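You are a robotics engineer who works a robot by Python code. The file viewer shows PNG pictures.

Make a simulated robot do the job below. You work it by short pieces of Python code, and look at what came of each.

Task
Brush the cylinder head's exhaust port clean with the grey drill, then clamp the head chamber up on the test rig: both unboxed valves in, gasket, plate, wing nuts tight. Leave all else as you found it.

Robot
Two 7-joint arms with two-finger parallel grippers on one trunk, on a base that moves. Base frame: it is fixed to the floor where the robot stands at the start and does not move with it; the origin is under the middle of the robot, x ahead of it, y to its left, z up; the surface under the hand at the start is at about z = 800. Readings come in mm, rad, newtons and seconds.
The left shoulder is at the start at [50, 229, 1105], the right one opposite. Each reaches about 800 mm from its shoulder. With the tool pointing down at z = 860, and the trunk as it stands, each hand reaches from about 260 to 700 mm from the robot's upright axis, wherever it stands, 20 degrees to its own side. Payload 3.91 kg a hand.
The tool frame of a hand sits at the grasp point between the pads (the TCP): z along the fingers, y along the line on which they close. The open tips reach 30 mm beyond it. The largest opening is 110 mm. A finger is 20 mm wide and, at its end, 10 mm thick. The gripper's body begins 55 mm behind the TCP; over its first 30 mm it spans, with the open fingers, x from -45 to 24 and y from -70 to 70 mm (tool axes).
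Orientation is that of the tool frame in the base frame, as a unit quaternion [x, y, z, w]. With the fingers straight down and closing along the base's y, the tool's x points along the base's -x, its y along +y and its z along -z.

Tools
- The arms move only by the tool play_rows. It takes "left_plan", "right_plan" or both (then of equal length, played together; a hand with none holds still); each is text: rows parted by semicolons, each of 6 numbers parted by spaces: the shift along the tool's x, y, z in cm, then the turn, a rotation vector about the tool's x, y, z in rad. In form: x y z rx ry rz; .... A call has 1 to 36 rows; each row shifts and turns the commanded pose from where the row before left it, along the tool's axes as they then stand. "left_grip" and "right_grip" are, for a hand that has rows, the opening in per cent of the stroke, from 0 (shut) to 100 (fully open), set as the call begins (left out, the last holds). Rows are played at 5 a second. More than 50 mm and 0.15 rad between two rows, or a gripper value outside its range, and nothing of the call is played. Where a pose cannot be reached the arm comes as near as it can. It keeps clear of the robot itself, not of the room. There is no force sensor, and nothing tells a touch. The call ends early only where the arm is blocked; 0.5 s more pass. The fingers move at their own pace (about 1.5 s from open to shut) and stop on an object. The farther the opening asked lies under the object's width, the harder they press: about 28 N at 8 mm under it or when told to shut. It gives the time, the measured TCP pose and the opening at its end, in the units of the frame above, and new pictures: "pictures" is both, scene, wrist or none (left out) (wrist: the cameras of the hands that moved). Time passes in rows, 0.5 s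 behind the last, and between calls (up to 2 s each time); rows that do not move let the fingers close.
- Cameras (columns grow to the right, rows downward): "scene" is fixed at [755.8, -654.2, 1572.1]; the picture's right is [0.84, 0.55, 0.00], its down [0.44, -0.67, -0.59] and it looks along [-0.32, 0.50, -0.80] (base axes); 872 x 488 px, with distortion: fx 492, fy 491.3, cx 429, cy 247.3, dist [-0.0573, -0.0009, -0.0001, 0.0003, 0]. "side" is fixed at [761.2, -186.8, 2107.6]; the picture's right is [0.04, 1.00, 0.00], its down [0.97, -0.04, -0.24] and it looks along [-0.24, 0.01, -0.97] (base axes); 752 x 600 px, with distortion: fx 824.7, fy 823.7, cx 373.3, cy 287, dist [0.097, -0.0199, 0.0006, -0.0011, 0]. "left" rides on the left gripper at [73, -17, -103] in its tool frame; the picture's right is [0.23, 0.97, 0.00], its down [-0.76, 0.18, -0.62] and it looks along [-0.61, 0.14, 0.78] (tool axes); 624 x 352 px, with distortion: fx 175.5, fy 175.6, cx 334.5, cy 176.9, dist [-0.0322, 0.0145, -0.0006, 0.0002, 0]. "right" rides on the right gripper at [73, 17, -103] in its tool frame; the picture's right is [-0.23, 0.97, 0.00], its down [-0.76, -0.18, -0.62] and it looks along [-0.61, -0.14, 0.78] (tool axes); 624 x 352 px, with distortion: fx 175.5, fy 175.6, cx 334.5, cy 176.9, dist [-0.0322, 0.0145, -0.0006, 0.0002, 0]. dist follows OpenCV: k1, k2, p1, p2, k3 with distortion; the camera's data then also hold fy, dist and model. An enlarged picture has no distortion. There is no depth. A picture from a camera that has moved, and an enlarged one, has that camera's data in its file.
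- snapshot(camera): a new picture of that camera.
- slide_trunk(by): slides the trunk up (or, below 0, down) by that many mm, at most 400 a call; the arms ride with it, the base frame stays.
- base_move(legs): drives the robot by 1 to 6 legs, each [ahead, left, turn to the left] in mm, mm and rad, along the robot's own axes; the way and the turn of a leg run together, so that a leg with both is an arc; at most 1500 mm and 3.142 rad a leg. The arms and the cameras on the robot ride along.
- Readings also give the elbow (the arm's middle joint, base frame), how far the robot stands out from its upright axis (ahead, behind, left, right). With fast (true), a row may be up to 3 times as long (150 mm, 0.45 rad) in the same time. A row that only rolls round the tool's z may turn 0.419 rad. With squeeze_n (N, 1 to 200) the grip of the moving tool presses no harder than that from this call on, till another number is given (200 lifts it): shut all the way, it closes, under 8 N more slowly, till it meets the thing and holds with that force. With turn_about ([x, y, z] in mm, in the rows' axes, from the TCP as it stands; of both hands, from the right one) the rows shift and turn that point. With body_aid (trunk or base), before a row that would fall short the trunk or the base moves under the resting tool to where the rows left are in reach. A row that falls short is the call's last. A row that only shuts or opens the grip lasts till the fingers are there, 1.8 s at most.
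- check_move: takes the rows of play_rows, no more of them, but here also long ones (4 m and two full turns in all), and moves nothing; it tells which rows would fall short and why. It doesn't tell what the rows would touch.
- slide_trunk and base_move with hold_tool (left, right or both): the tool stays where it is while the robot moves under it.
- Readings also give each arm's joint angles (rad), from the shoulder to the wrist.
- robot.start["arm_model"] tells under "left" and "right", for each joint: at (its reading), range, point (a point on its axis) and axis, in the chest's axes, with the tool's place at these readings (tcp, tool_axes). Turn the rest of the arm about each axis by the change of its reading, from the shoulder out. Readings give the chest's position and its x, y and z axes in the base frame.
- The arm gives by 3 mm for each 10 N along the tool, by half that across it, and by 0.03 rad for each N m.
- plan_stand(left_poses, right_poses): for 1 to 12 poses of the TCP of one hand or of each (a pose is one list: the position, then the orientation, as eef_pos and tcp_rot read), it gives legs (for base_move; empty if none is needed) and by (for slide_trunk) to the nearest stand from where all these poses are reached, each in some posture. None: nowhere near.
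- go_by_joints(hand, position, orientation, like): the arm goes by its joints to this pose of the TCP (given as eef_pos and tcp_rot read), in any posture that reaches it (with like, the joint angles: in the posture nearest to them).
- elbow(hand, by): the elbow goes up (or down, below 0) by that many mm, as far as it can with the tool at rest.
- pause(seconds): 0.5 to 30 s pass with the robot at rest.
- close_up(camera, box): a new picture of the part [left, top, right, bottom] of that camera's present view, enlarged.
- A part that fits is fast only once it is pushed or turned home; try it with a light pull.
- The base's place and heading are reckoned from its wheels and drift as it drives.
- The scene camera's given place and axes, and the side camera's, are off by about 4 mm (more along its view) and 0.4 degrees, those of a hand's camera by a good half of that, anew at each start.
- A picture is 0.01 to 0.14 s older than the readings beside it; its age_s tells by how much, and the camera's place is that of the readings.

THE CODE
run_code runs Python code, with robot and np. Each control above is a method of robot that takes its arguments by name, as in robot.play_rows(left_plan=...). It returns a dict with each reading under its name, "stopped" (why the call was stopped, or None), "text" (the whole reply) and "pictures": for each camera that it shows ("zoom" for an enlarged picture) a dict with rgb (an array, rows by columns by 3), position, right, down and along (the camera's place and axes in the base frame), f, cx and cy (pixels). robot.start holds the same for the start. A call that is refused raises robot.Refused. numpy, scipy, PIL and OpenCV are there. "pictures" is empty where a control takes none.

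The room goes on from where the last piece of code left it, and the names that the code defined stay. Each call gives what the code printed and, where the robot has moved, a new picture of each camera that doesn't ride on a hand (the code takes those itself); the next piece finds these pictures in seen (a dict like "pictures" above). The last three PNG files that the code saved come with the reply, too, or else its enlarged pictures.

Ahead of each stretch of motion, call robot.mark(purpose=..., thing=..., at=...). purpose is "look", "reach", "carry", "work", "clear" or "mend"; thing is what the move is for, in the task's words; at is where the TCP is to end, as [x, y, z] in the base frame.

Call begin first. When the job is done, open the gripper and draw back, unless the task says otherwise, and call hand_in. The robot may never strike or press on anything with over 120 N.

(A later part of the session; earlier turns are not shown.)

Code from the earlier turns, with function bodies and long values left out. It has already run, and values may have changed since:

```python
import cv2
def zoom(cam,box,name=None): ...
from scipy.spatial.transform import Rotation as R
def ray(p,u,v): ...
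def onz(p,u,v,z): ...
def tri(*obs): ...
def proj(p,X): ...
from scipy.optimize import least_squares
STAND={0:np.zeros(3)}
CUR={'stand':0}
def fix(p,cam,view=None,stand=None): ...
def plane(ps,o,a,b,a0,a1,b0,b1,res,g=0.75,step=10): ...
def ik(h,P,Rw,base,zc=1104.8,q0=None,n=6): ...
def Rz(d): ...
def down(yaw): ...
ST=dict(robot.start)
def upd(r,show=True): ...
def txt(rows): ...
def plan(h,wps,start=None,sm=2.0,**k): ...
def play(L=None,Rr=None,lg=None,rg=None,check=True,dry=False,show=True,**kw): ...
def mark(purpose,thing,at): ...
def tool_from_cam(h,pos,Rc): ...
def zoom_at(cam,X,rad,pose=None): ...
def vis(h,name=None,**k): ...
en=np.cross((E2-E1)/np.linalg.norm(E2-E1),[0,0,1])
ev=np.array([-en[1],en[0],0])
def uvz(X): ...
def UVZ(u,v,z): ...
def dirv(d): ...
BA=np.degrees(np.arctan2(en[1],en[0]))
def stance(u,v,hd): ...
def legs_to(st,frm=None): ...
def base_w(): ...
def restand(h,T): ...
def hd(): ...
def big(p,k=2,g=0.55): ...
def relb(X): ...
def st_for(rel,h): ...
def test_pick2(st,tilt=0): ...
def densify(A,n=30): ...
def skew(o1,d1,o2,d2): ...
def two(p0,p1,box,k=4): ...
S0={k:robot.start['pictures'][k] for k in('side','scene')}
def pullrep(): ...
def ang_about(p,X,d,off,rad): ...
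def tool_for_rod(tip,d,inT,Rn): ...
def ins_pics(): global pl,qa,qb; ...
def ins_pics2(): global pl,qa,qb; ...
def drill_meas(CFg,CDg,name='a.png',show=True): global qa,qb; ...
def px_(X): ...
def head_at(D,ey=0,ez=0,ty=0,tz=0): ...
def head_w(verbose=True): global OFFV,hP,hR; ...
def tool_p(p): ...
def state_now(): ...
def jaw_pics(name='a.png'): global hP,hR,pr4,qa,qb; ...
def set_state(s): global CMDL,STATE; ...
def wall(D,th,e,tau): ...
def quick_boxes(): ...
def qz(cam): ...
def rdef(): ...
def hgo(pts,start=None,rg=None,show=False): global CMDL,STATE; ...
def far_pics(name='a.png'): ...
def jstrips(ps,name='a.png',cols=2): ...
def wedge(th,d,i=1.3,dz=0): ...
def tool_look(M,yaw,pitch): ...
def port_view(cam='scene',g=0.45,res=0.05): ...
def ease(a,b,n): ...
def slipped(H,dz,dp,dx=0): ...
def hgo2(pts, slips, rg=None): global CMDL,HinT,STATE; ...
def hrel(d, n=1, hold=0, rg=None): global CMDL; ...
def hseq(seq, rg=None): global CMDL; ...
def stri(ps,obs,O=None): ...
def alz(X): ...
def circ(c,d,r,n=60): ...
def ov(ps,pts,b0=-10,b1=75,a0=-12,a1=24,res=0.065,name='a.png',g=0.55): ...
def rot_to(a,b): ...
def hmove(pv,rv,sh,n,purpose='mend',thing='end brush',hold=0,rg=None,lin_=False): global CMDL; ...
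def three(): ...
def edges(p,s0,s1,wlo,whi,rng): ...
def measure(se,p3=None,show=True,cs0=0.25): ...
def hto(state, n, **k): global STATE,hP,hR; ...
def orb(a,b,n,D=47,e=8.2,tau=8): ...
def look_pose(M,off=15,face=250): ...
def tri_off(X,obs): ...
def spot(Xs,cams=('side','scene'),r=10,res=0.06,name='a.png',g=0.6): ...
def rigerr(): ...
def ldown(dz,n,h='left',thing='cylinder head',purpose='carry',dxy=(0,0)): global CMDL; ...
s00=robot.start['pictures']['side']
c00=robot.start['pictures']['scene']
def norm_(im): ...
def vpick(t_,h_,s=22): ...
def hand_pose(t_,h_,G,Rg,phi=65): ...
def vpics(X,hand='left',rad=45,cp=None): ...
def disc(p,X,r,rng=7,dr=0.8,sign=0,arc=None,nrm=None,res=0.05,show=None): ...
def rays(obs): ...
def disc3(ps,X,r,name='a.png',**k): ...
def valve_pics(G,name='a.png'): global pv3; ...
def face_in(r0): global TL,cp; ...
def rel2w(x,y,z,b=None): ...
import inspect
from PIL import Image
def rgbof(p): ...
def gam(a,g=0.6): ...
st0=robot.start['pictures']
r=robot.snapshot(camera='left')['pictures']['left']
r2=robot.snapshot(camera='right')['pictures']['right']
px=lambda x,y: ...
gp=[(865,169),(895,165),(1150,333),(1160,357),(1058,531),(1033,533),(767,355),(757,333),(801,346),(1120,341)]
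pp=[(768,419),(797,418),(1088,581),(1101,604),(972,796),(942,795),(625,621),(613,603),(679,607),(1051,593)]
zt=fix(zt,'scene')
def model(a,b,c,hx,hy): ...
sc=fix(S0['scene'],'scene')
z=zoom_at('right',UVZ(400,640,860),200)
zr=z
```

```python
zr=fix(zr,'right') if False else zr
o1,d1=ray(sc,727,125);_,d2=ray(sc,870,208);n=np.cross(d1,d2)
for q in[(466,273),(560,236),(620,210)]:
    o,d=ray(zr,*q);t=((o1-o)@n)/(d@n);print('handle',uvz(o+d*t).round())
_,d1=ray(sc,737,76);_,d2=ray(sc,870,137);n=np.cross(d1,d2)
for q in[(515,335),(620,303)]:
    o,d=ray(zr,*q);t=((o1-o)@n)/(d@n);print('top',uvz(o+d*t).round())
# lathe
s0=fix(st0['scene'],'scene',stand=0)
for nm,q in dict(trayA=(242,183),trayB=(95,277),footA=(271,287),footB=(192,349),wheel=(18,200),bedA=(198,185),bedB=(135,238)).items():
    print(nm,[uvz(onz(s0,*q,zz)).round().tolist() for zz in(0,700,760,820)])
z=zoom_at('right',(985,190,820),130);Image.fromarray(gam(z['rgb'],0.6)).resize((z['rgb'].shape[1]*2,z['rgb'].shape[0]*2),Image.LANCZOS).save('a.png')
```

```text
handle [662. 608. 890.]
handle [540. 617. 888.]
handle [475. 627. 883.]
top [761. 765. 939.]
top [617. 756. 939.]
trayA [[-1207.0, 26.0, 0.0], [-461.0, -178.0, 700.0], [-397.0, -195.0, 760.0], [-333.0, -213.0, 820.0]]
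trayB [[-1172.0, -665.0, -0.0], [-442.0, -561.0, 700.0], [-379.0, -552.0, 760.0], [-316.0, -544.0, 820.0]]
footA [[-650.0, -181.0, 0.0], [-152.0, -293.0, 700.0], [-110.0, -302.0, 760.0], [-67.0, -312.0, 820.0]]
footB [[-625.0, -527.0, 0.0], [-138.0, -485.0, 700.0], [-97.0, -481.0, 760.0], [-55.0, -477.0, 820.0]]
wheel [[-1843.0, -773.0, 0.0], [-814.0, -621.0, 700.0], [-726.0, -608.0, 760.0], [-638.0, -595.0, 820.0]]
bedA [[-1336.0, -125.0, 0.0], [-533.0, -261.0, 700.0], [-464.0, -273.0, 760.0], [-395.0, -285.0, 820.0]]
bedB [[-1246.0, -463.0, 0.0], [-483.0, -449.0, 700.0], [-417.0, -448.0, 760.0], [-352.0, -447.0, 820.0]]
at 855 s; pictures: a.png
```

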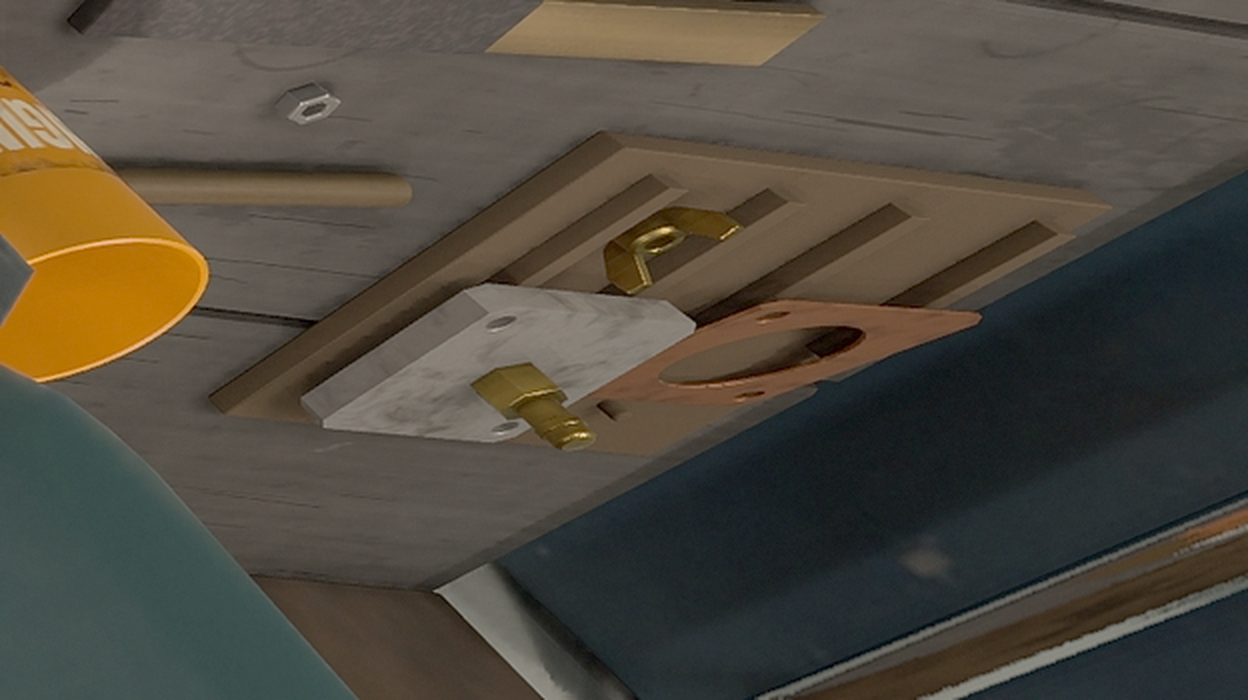

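```python
st1=stance(-310,-255,1);st2=stance(-303,-60,-14);st3=stance(-260,330,-47)
qL=np.array(ST['left_joint angles'])
for nm,P,yw in(('g',(1004,255,842),-11),('g',(1004,255,842),79),('p',(999,155,845),-11),('p',(999,155,845),79),('rig',(555,33,925),-125.5),('rig',(555,33,925),-35.5)):
    q,e,el=ik('left',P,down(yw),st3,1105,qL);print(nm,yw,q,round(e,1),uvz(el).round())
legs=[legs_to(st1,base_w()),legs_to(st2,st1),legs_to(st3,st2)];print(legs)
mark('reach','gasket',UVZ(305,241,1040))
r=upd(robot.base_move(legs=legs));print(r['text'][:300]);b=base_w();print(b,uvz([b[0],b[1],0]),np.degrees(b[2])-BA)
```

```text
g -11 [ 1.14  1.33 -1.23  0.84  1.55 -1.44  0.36] 0.0 [ 218.  587. 1072.]
g 79 [ 1.14  1.33 -1.23  0.84  1.55 -1.44  1.93] 0.0 [ 218.  587. 1072.]
p -11 [ 1.3   1.08 -1.34  0.69  1.5  -1.47  0.45] 0.0 [ 243.  515. 1066.]
p 79 [ 1.3   1.08 -1.33  0.69  1.49 -1.47  2.02] 0.0 [ 243.  515. 1066.]
rig -125.5 [ 1.74  0.93 -1.72  2.21  1.64 -1.5   0.13] 0.0 [ 250.  465. 1136.]
rig -35.5 [ 1.74  0.93 -1.73  2.21  1.64 -1.5   1.7 ] 0.0 [ 250.  465. 1136.]
[[-12.088309717595473, 111.51253553453051, -0.37523388282764575], [-15.162888611784357, 195.0956089752976, -0.26179938779914946], [-163.13543660239168, 362.8541419640288, -0.5759586531581287]]
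t 862.1 stopped: None
  left [ 742.01   -7.38 1039.8 ] yaw -37.1 z [  -0.06   -0.19 -100.  ] w 27.9 q [ 1.96  1.02 -1.72  1.63  1.78 -1.75  1.05]
  right [ 215.87 -230.52 1059.  ] yaw -61.8 z [  -0.34    0.2  -100.  ] w 18.4 q [ 1.85  0.93 -1.46  1.85  1.83 -1.84  0.96]
clock: 862.1
left_eef_pos: [742.8, -13.5, 1039.8]
left_tcp_rot: [0.324, 0.946, -0.001, 0.0]
left_gripper_width: 27.9
left_joint angles: [1.962, 1.018, -1.716, 1.627, 1.785, -1.745, 1.047]
left_elbow: [765.7, 279.6, 1170.6]
right_eef_pos: [214.1, -230.5, 1059.0]
right_tcp_rot: [0.519, 0.855, 0.0, -0.
(np.float64(232.24341691607566), np.float64(252.8004884211965), np.float64(-1.0841039075010015)) [-245.43  337.46    0.  ] -49.193505713602995
at 862 s; pictures: scene, side
```

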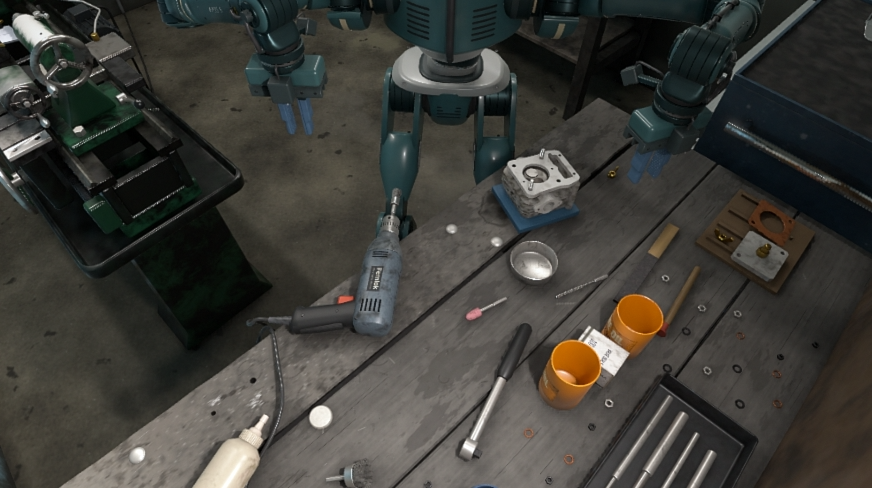

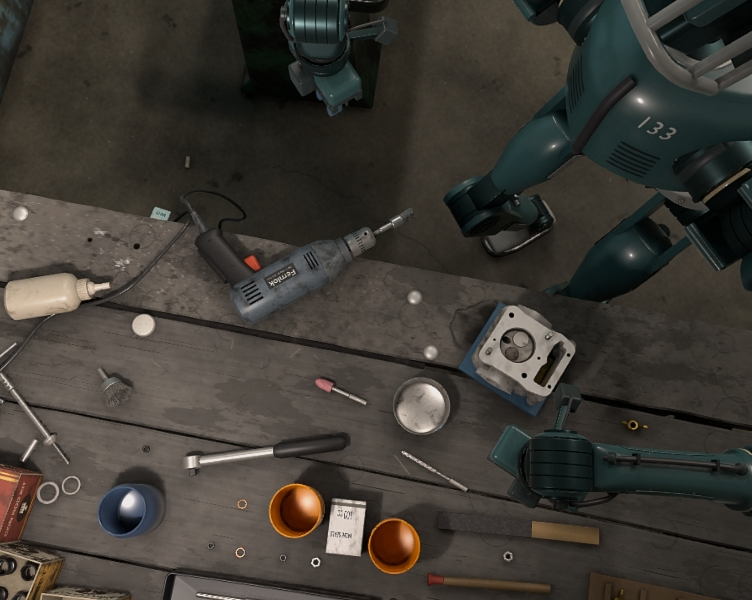

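```python
STAND[6]=STAND[5].copy();CUR['stand']=6
T,cp=vis('left');restand('left',T)
b=base_w();print(uvz([b[0],b[1],0]),np.degrees(b[2])-BA)
a0=st0['side']['rgb'][100:340,0:420];a1=robot.snapshot(camera='side')['pictures']['side']['rgb'][100:340,0:420]
Image.fromarray(gam(np.vstack([a0,a1]))).resize((1260,1440),Image.LANCZOS).save('a.png')
zl=zoom_at('left',(985,190,820),130,cp);Image.fromarray(gam(zl['rgb'],0.6)).resize((zl['rgb'].shape[1]*2,zl['rgb'].shape[0]*2),Image.LANCZOS).save('b.png')
r=robot.snapshot(camera='left')['pictures']['left'];Image.fromarray(gam(r['rgb'],0.7)).resize((1248,704),Image.LANCZOS).save('c.png')
```

```text
left inliers 152 of 163 med 0.12 dpos [-5.04 12.53  0.5 ] drot mrad [-0.02  0.41 24.12]
 tool by vision [ 737.79    5.94 1040.26] reading [ 742.01   -7.38 1039.8 ] z [  -0.01   -0.2  -100.  ]
stand [-0.39 13.14 33.08] base (np.float64(222.57076053978093), np.float64(255.13743677612348), np.float64(-1.0626652012073965))
[-255.38  337.58    0.  ] -47.965158324758875
at 863 s; pictures: a.png, b.png, c.png
```

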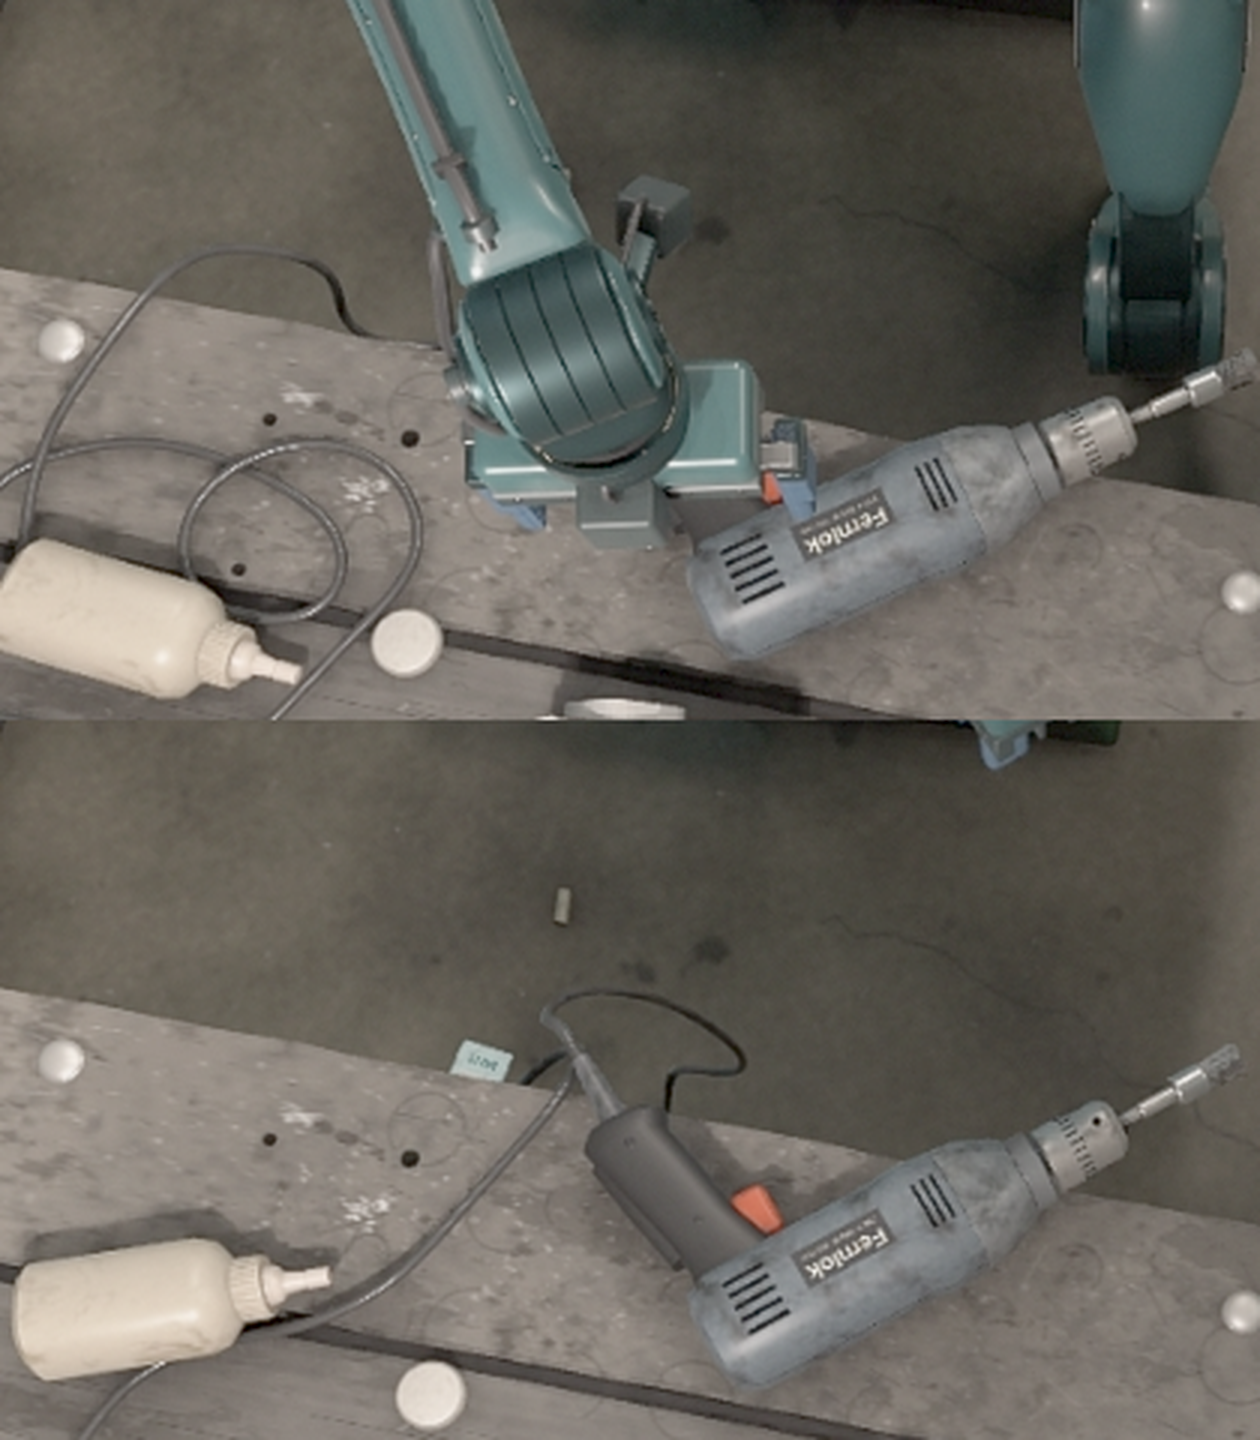

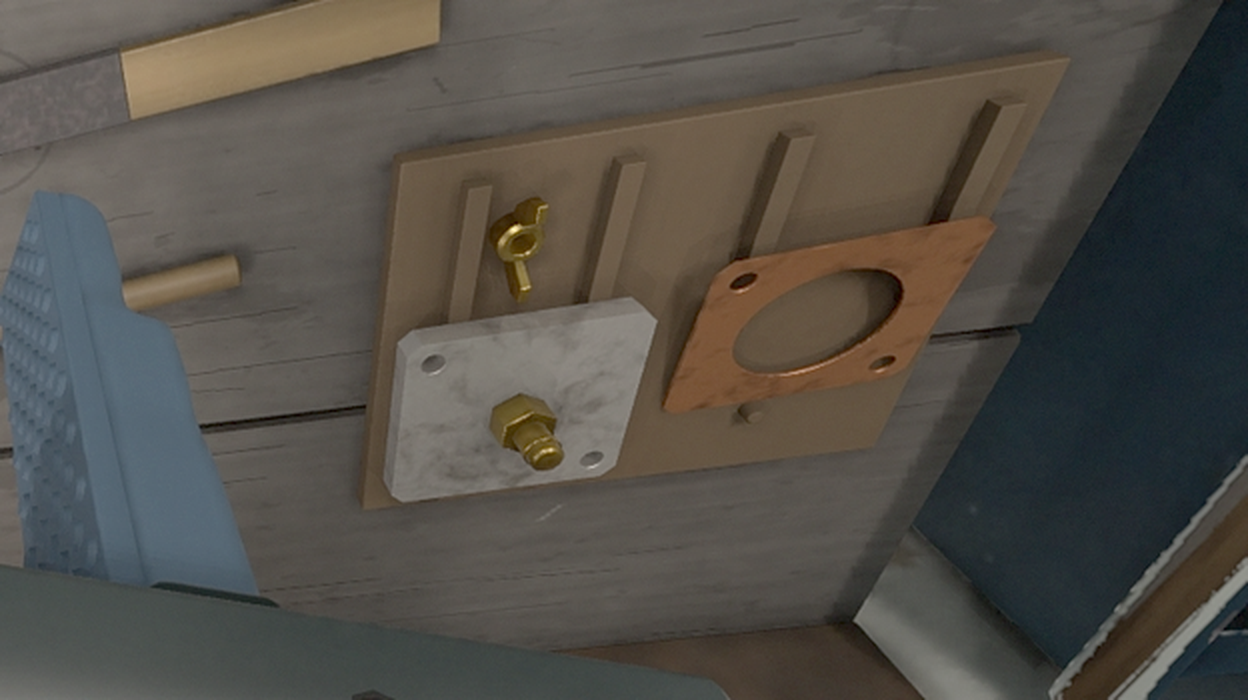

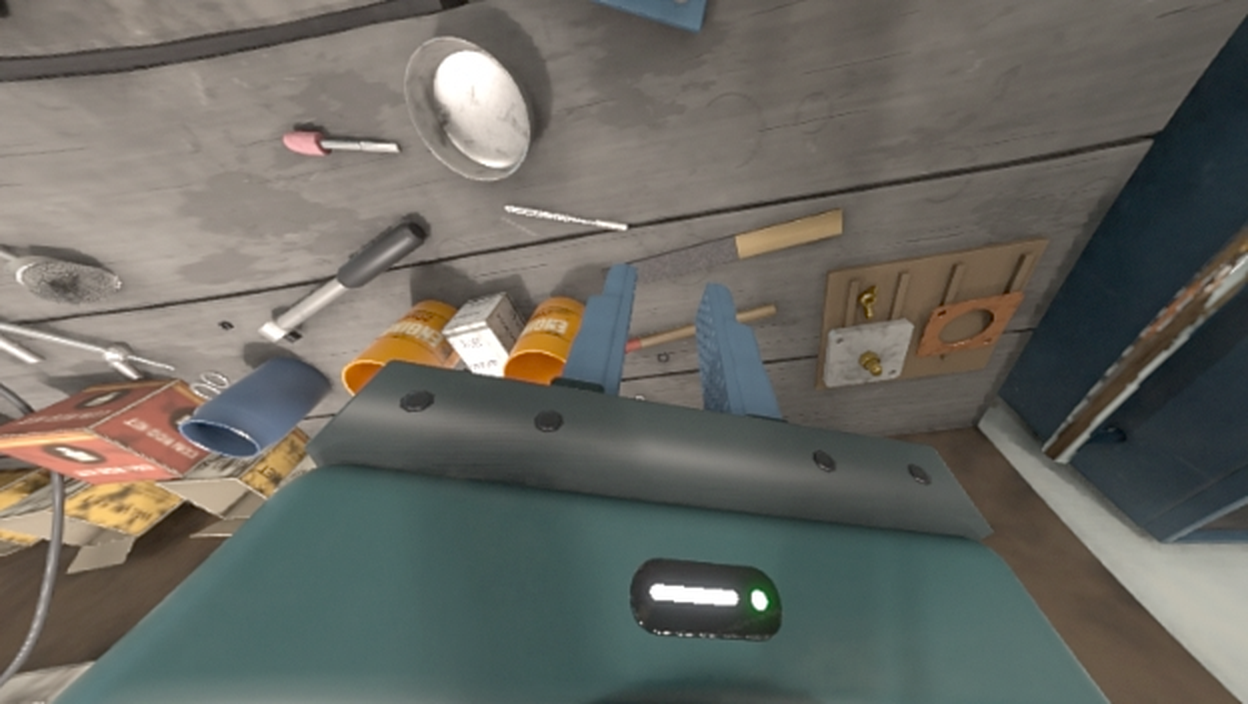

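```python
G0=np.array([1004,254,816.]);Pl0=np.array([999,156,822.])
zg=[zoom_at('left',G0,65,cp),zoom_at('scene',G0,65)];zp=[zoom_at('left',Pl0,70,cp),zoom_at('scene',Pl0,70)]
ims=[np.hstack([cv2.resize(gam(z['rgb'],0.7),(int(z['rgb'].shape[1]*700/z['rgb'].shape[0]),700),interpolation=cv2.INTER_CUBIC) for z in zz]) for zz in(zg,zp)]
print([z['rgb'].shape for z in zg+zp])
Image.fromarray(ims[0]).save('a.png');Image.fromarray(ims[1]).save('b.png')
z=zoom('side',[170,145,205,180]);Image.fromarray(gam(z['rgb'])).save('c.png')
```

```text
[(350, 624, 3), (487, 872, 3), (350, 624, 3), (487, 872, 3)]
at 863 s; pictures: c.png
```

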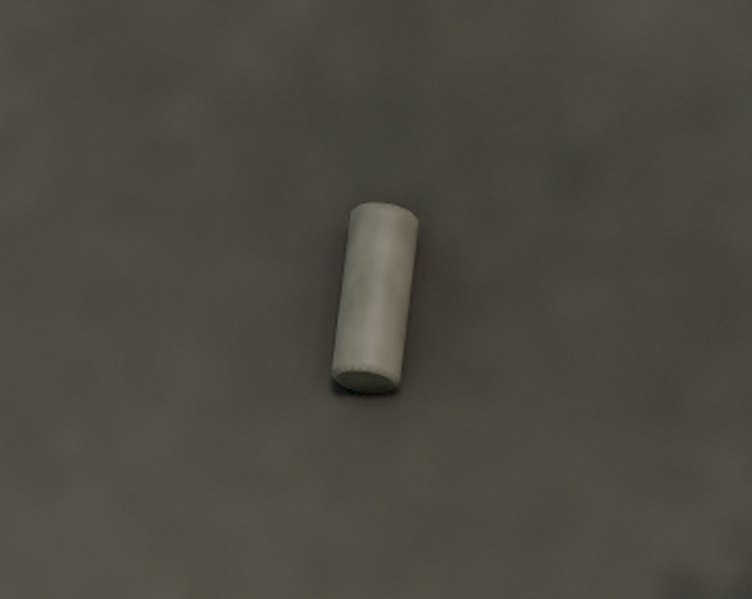

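```python
zf=fix(z,'side');Xc=onz(zf,375,290,6);print(Xc,uvz(Xc),np.linalg.norm(onz(zf,385,210,6)-onz(zf,366,378,6)),np.linalg.norm(onz(zf,343,290,6)-onz(zf,410,297,6)))
print('scene px',proj(sc,Xc))
# all stored pictures
found=[]
def walk(nm,o,dep=0):
    if isinstance(o,dict):
        if 'rgb' in o and 'position' in o: found.append((nm,o))
        elif dep<3:
            for k,v in list(o.items()): walk(nm+'/'+str(k),v,dep+1)
    elif isinstance(o,(list,tuple)) and dep<3 and len(o)<80:
        for i,v in enumerate(o): walk(nm+'/%d'%i,v,dep+1)
for k,v in list(globals().items()):
    if not k.startswith('_') and k!='found': walk(k,v)
walk('start',robot.start['pictures'])
print(len(found));hit=[];ids=set()
for nm,p in found:
    if id(p['rgb']) in ids: continue
    ids.add(id(p['rgb']))
    try:
        d=(Xc-np.array(p['position']))@np.array(p['along']);u=proj(p,Xc)[0];h,w=p['rgb'].shape[:2]
        if d>0 and 3<u[0]<w-3 and 3<u[1]<h-3: hit.append((nm,p,u,d))
    except Exception as e: pass
print([h[0] for h in hit])
tl=[]
for nm,p,u,d in hit[:40]:
    r_=max(8,int(p['f']*90/d));im=cv2.getRectSubPix(np.ascontiguousarray(p['rgb']),(2*r_,2*r_),(float(u[0]),float(u[1])));im=cv2.resize(gam(im),(200,200),interpolation=cv2.INTER_CUBIC);cv2.putText(im,nm[:20],(2,14),0,0.5,(255,255,0),1);tl.append(im)
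while len(tl)%8: tl.append(np.zeros((200,200,3),np.uint8))
Image.fromarray(np.vstack([np.hstack(tl[i:i+8]) for i in range(0,len(tl),8)])).save('a.png')
```

```text
[-131.56 -660.87    6.  ] [-395.72 -634.42    6.  ] 31.9862112721939 12.059871024428434
scene px [[195.77 417.23]]
310
['seen/scene', 'seen/side', 'a', 'S0/side', 'S0/scene', 'z', 'T0/scene/3', 'sd', 'y5', 'y10', 'y11', 'pd', 'zc1', 'zc2', 'camA', 'camB', 'pl2', 'pC2', 'pN', 'qb', 'pb', 'pl3', 's1_', 'sf']
at 863 s; pictures: a.png
```

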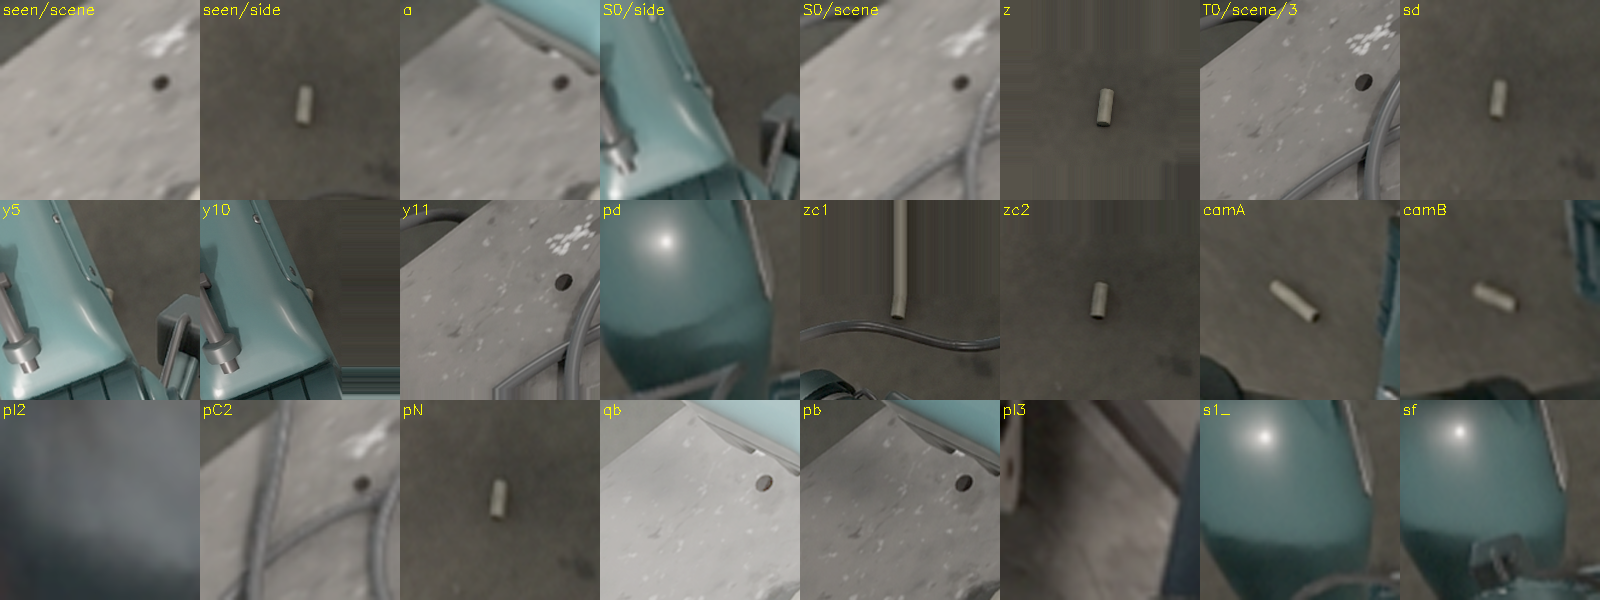

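```python
Image.fromarray(ims[0]).save('a.png');Image.fromarray(ims[1]).save('b.png')
ng=np.array([0.15,-0.03,0.99]);ng/=np.linalg.norm(ng)
gc=disc3(zg,[1004.8,254.2,814.5],26.5,name=None,nrm=ng,dr=1.5,rng=6)
gh1=disc3(zg,[969,229,820],4.7,name=None,nrm=ng,rng=6)
gh2=disc3(zg,[1040,281,810],4.7,name=None,nrm=ng,rng=6)
ph1=disc3(zp,[962,126,820],4.7,name=None,rng=6)
ph2=disc3(zp,[1036,181,820],4.7,name='c.png',rng=6)
print(np.linalg.norm(gh1-gh2),(gh1+gh2)/2,np.linalg.norm(ph1-ph2),(ph1+ph2)/2)
```

```text
disc [1003.85  257.84  816.  ] resid [0.27, 0.27] radii [np.float64(27.24), np.float64(26.98)]
disc [968.7  229.04 821.06] resid [0.1, 0.1] radii [np.float64(4.57), np.float64(4.62)]
disc [1039.44  287.06  811.5 ] resid [0.12, 0.12] radii [np.float64(4.25), np.float64(4.35)]
disc [959.86 121.24 824.9 ] resid [0.01, 0.01] radii [np.float64(4.4), np.float64(4.67)]
disc [1034.11  174.96  825.15] resid [0.28, 0.28] radii [np.float64(4.68), np.float64(4.44)]
91.9872496780296 [1004.07  258.05  816.28] 91.64846882004552 [996.98 148.1  825.03]
at 863 s; pictures: c.png
```

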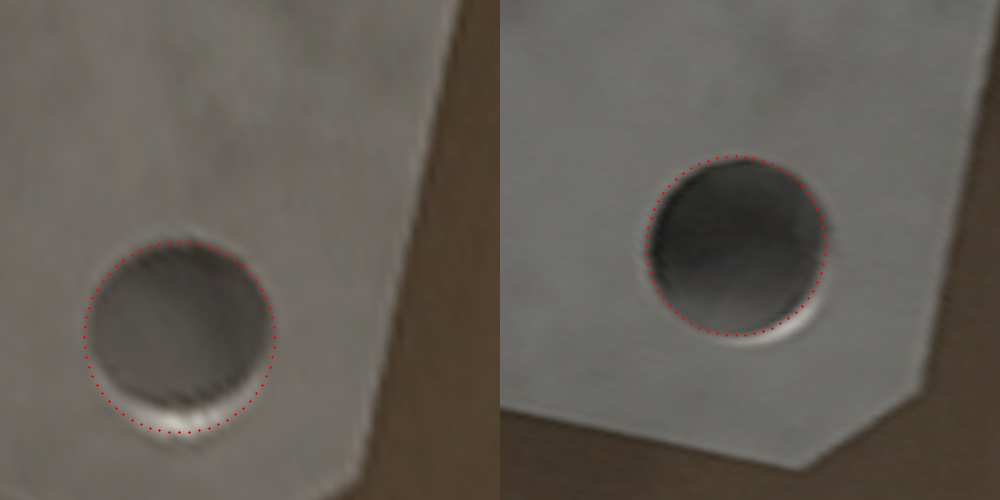

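```python
GC=(gh1+gh2)/2
def gframe(tilt,yaw,roll=0): return Rz(yaw)@R.from_rotvec([0,np.radians(tilt),0]).as_matrix()@R.from_rotvec([np.radians(roll),0,0]).as_matrix()  # x along u
F=gframe(8.6,-8.5)
im=[plane([z],GC,F[:,0],F[:,1],-60,60,-70,60,0.15,g=0.7) for z in zg];Image.fromarray(np.hstack(im)).save('a.png')
im=[plane([z],[997,148,825],dirv(-12.9) if False else Rz(-12.9)[:,0],Rz(-12.9)[:,1],-60,60,-60,75,0.15,g=0.7) for z in zp];Image.fromarray(np.hstack(im)).save('b.png')
im=[plane([z],[985,200,807],Rz(-12.9)[:,0],Rz(-12.9)[:,1],-120,110,-130,130,0.3,g=0.7) for z in(zl,zt)];Image.fromarray(np.hstack(im)).save('c.png')
```

```text
at 863 s; pictures: a.png, b.png, c.png
```

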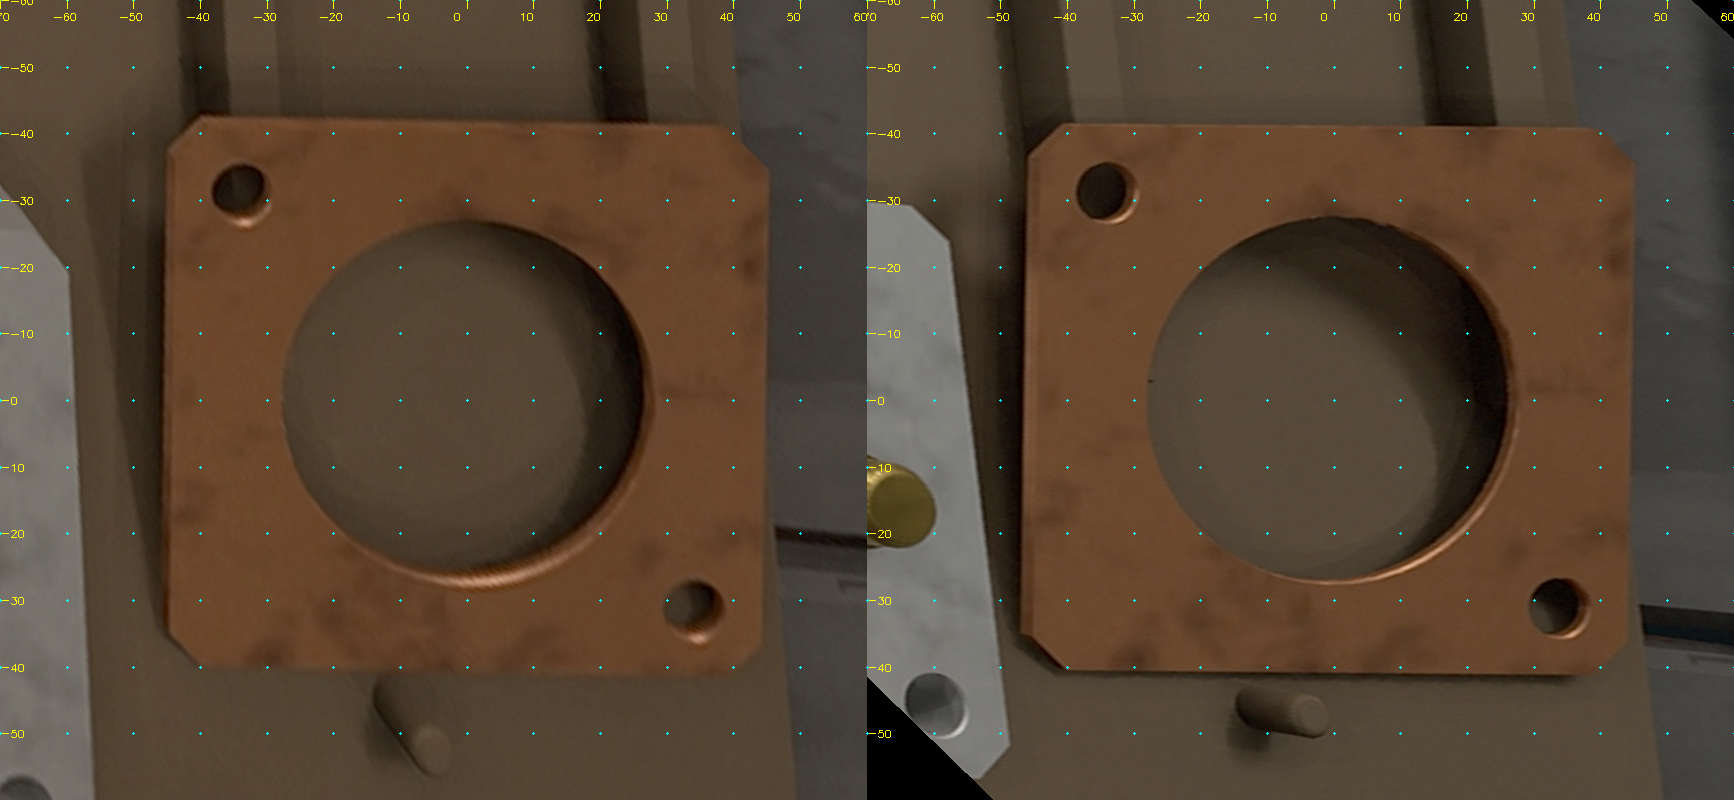

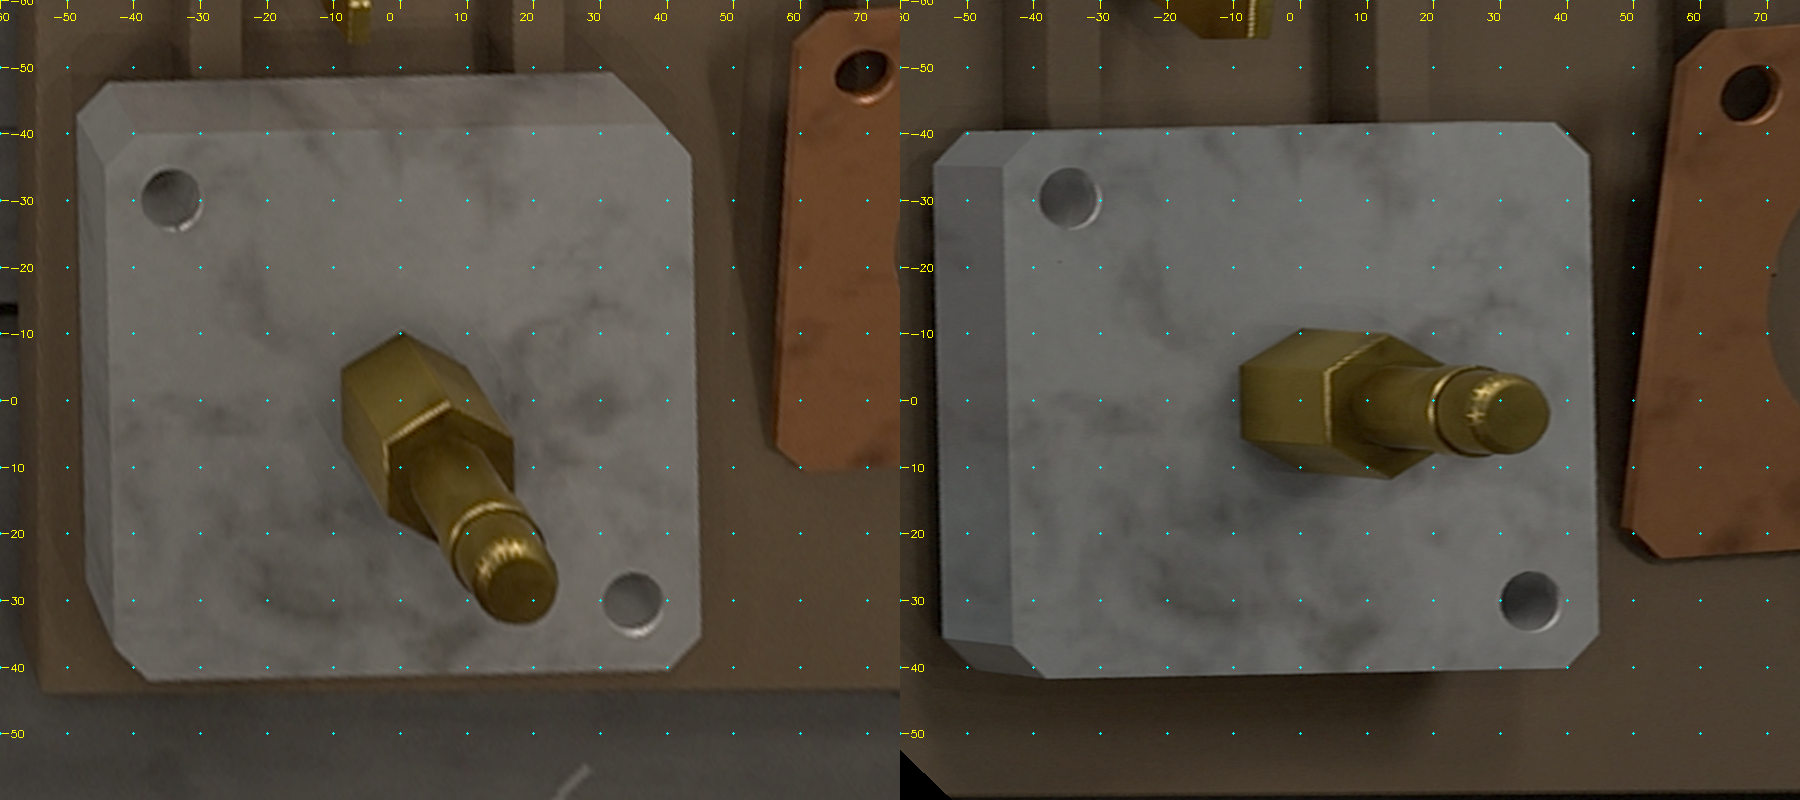

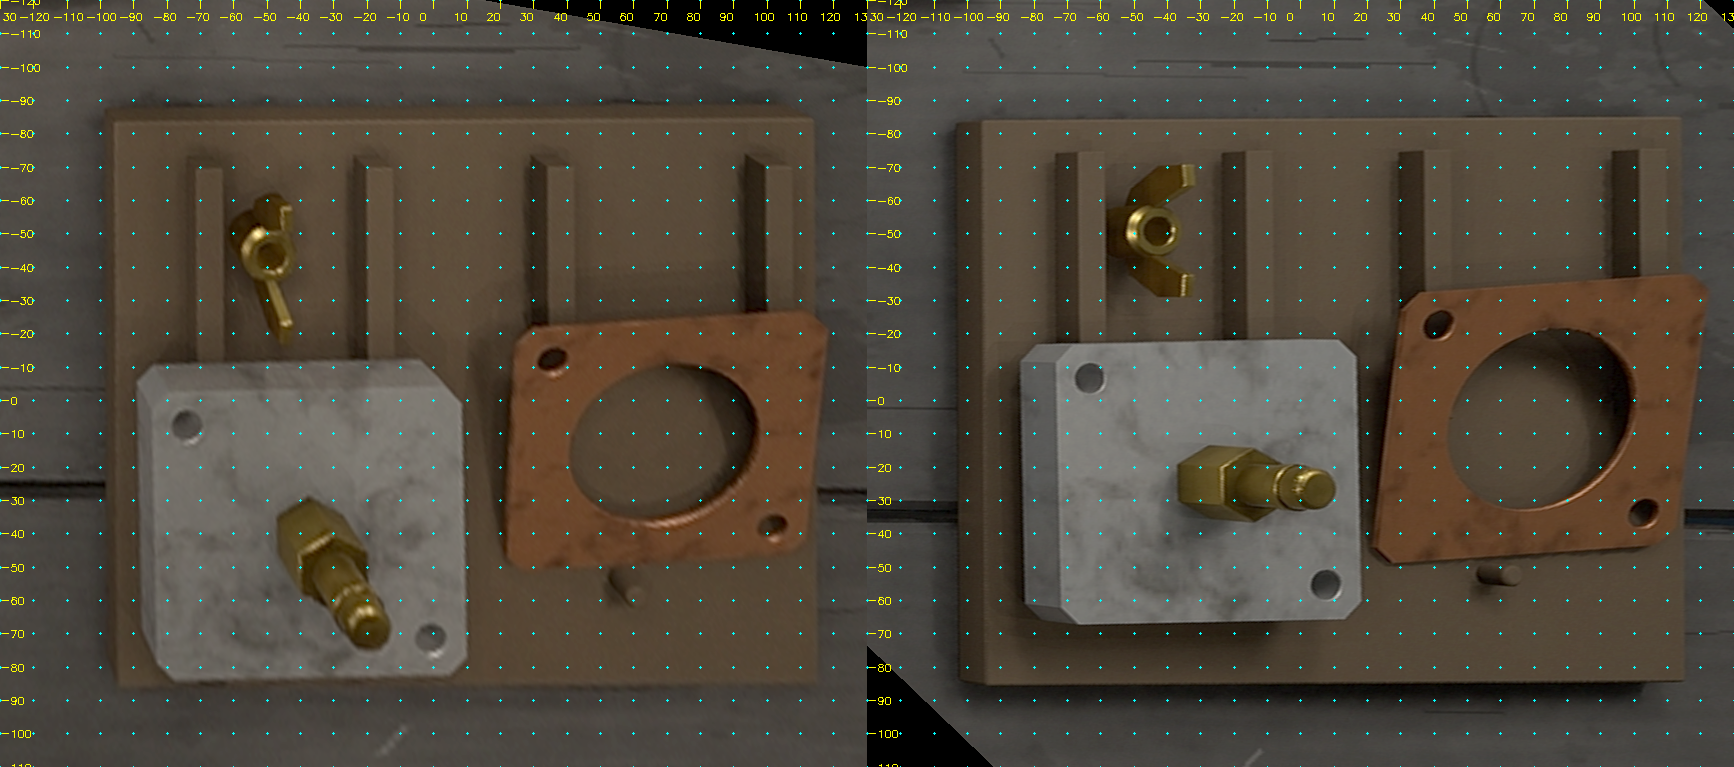

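```python
zh=zoom_at('left',UVZ(520,615,888),170,cp);zh2=zoom_at('scene',UVZ(520,615,888),170)
im=[plane([z],UVZ(520,0,888),en,ev,-200,170,540,700,0.4,g=0.7,step=20) for z in(zh,zh2)];Image.fromarray(np.hstack(im)).save('a.png')
print(uvz(GC))
GY=-7.8;Fg=gframe(8.6,GY);Pg=GC+np.array([0,0,809.3+30-GC[2]])
print(Pg)
L=plan('left',[(GC+[-25,-25,110],down(GY)),(Pg+[0,0,40],None,30)])
print(len(L),robot.check_move(left_plan=txt(L+[np.array([0,0,4,0,0,0])]))['text'])
q,e,el=ik('left',Pg,down(GY),base_w(),1105,qL);print(q,e,uvz(el))
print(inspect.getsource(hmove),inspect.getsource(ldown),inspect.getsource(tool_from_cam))
```

```text
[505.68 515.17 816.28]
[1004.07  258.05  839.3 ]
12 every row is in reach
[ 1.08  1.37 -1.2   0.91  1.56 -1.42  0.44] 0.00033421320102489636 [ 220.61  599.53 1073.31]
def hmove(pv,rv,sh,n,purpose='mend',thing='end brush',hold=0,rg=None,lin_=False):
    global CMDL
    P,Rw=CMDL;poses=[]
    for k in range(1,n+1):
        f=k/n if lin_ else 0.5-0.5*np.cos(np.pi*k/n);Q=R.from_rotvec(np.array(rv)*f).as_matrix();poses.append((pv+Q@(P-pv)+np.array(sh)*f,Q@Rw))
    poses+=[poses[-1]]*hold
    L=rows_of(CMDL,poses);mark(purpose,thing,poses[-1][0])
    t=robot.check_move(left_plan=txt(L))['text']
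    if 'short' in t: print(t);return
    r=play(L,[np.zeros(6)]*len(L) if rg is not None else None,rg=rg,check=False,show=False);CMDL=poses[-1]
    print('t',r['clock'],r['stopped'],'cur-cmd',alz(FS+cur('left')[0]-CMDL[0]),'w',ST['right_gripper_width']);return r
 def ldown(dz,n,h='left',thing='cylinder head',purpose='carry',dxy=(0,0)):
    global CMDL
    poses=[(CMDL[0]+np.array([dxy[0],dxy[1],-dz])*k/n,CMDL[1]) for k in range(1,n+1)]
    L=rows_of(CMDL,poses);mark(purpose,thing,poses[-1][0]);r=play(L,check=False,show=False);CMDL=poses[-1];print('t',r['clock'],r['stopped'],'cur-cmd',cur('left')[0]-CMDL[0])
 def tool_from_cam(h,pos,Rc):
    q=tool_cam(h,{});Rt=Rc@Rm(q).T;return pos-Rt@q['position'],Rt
at 863 s; pictures: scene, side, a.png
```

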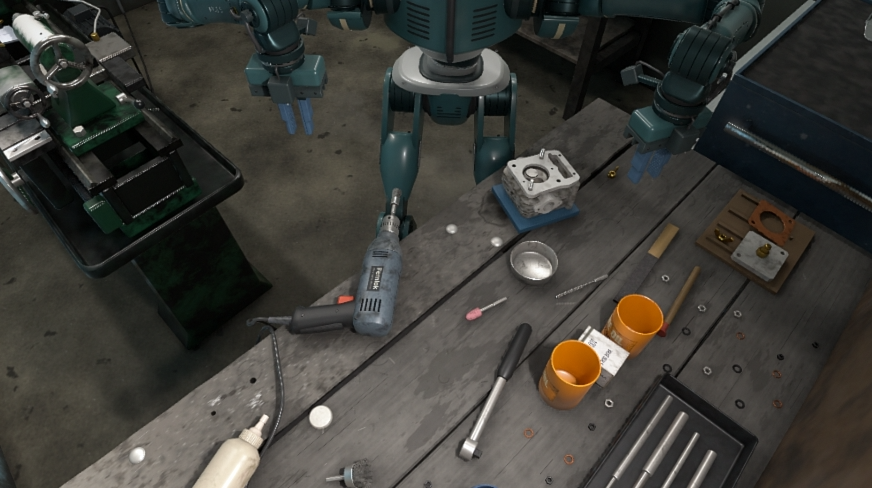

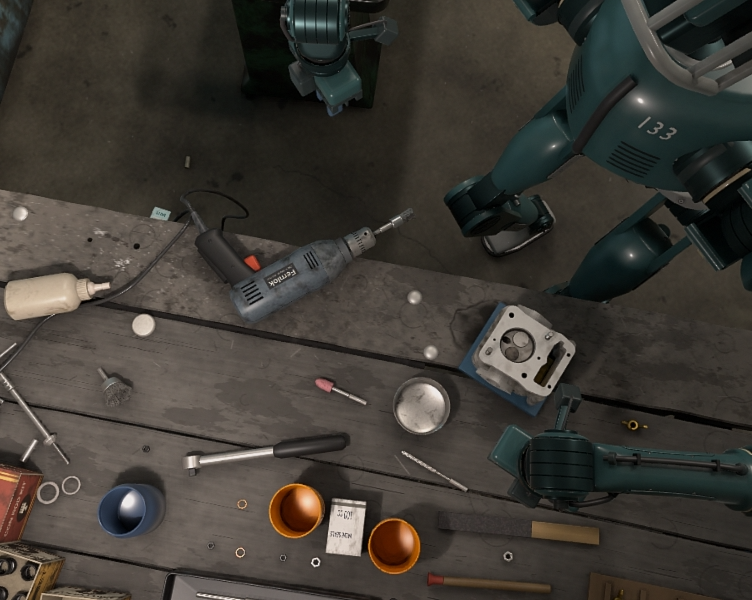

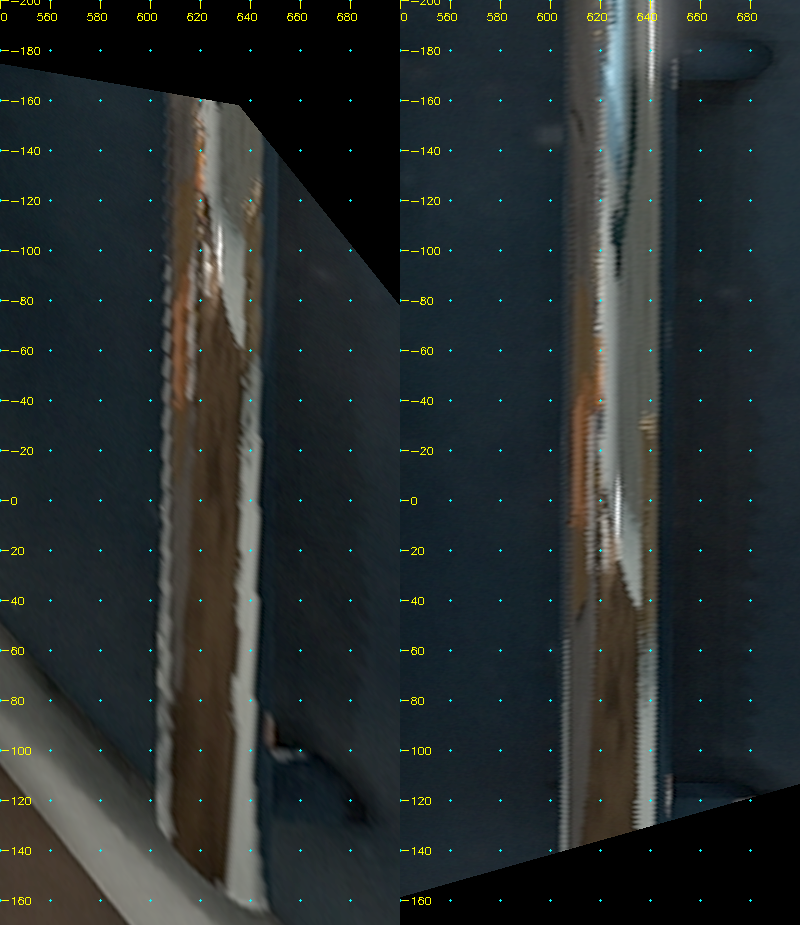

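```python
mark('reach','gasket',Pg)
r=play(L,lg=98)
T,cp=vis('left')
zg=[zoom_at('left',GC,75,cp),zg[1]]
im=[plane([z],GC,Fg[:,0],Fg[:,1],-60,60,-75,70,0.16,g=0.7) for z in zg];Image.fromarray(np.hstack(im)).save('a.png')
p=robot.snapshot(camera='left')['pictures']['left'];Image.fromarray(gam(p['rgb'],0.7)).resize((1248,704),Image.LANCZOS).save('b.png')
print(T[0]-Pg,np.degrees(np.arctan2(-T[1][0,1],T[1][1,1])))
```

```text
t 866.4 stopped: None
  left [1005.19  255.32  880.2 ] yaw -7.7 z [   0.03    0.6  -100.  ] w 98.1 q [ 1.59  1.39 -1.77  0.92  1.68 -1.43  0.45]
  right [ 216.65 -228.02 1059.1 ] yaw -60.6 z [   0.    0. -100.] w 18.4 q [ 1.84  0.94 -1.46  1.86  1.83 -1.83  0.96]
left inliers 19 of 21 med 0.12 dpos [-1.44  2.02  1.32] drot mrad [-0.09  0.74  3.66]
 tool by vision [1003.08  256.65  880.24] reading [1005.19  255.32  880.2 ] z [  -0.02    0.46 -100.  ]
[-0.99 -1.4  40.94] -7.652342238543684
at 866 s; pictures: scene, side, a.png, b.png
```

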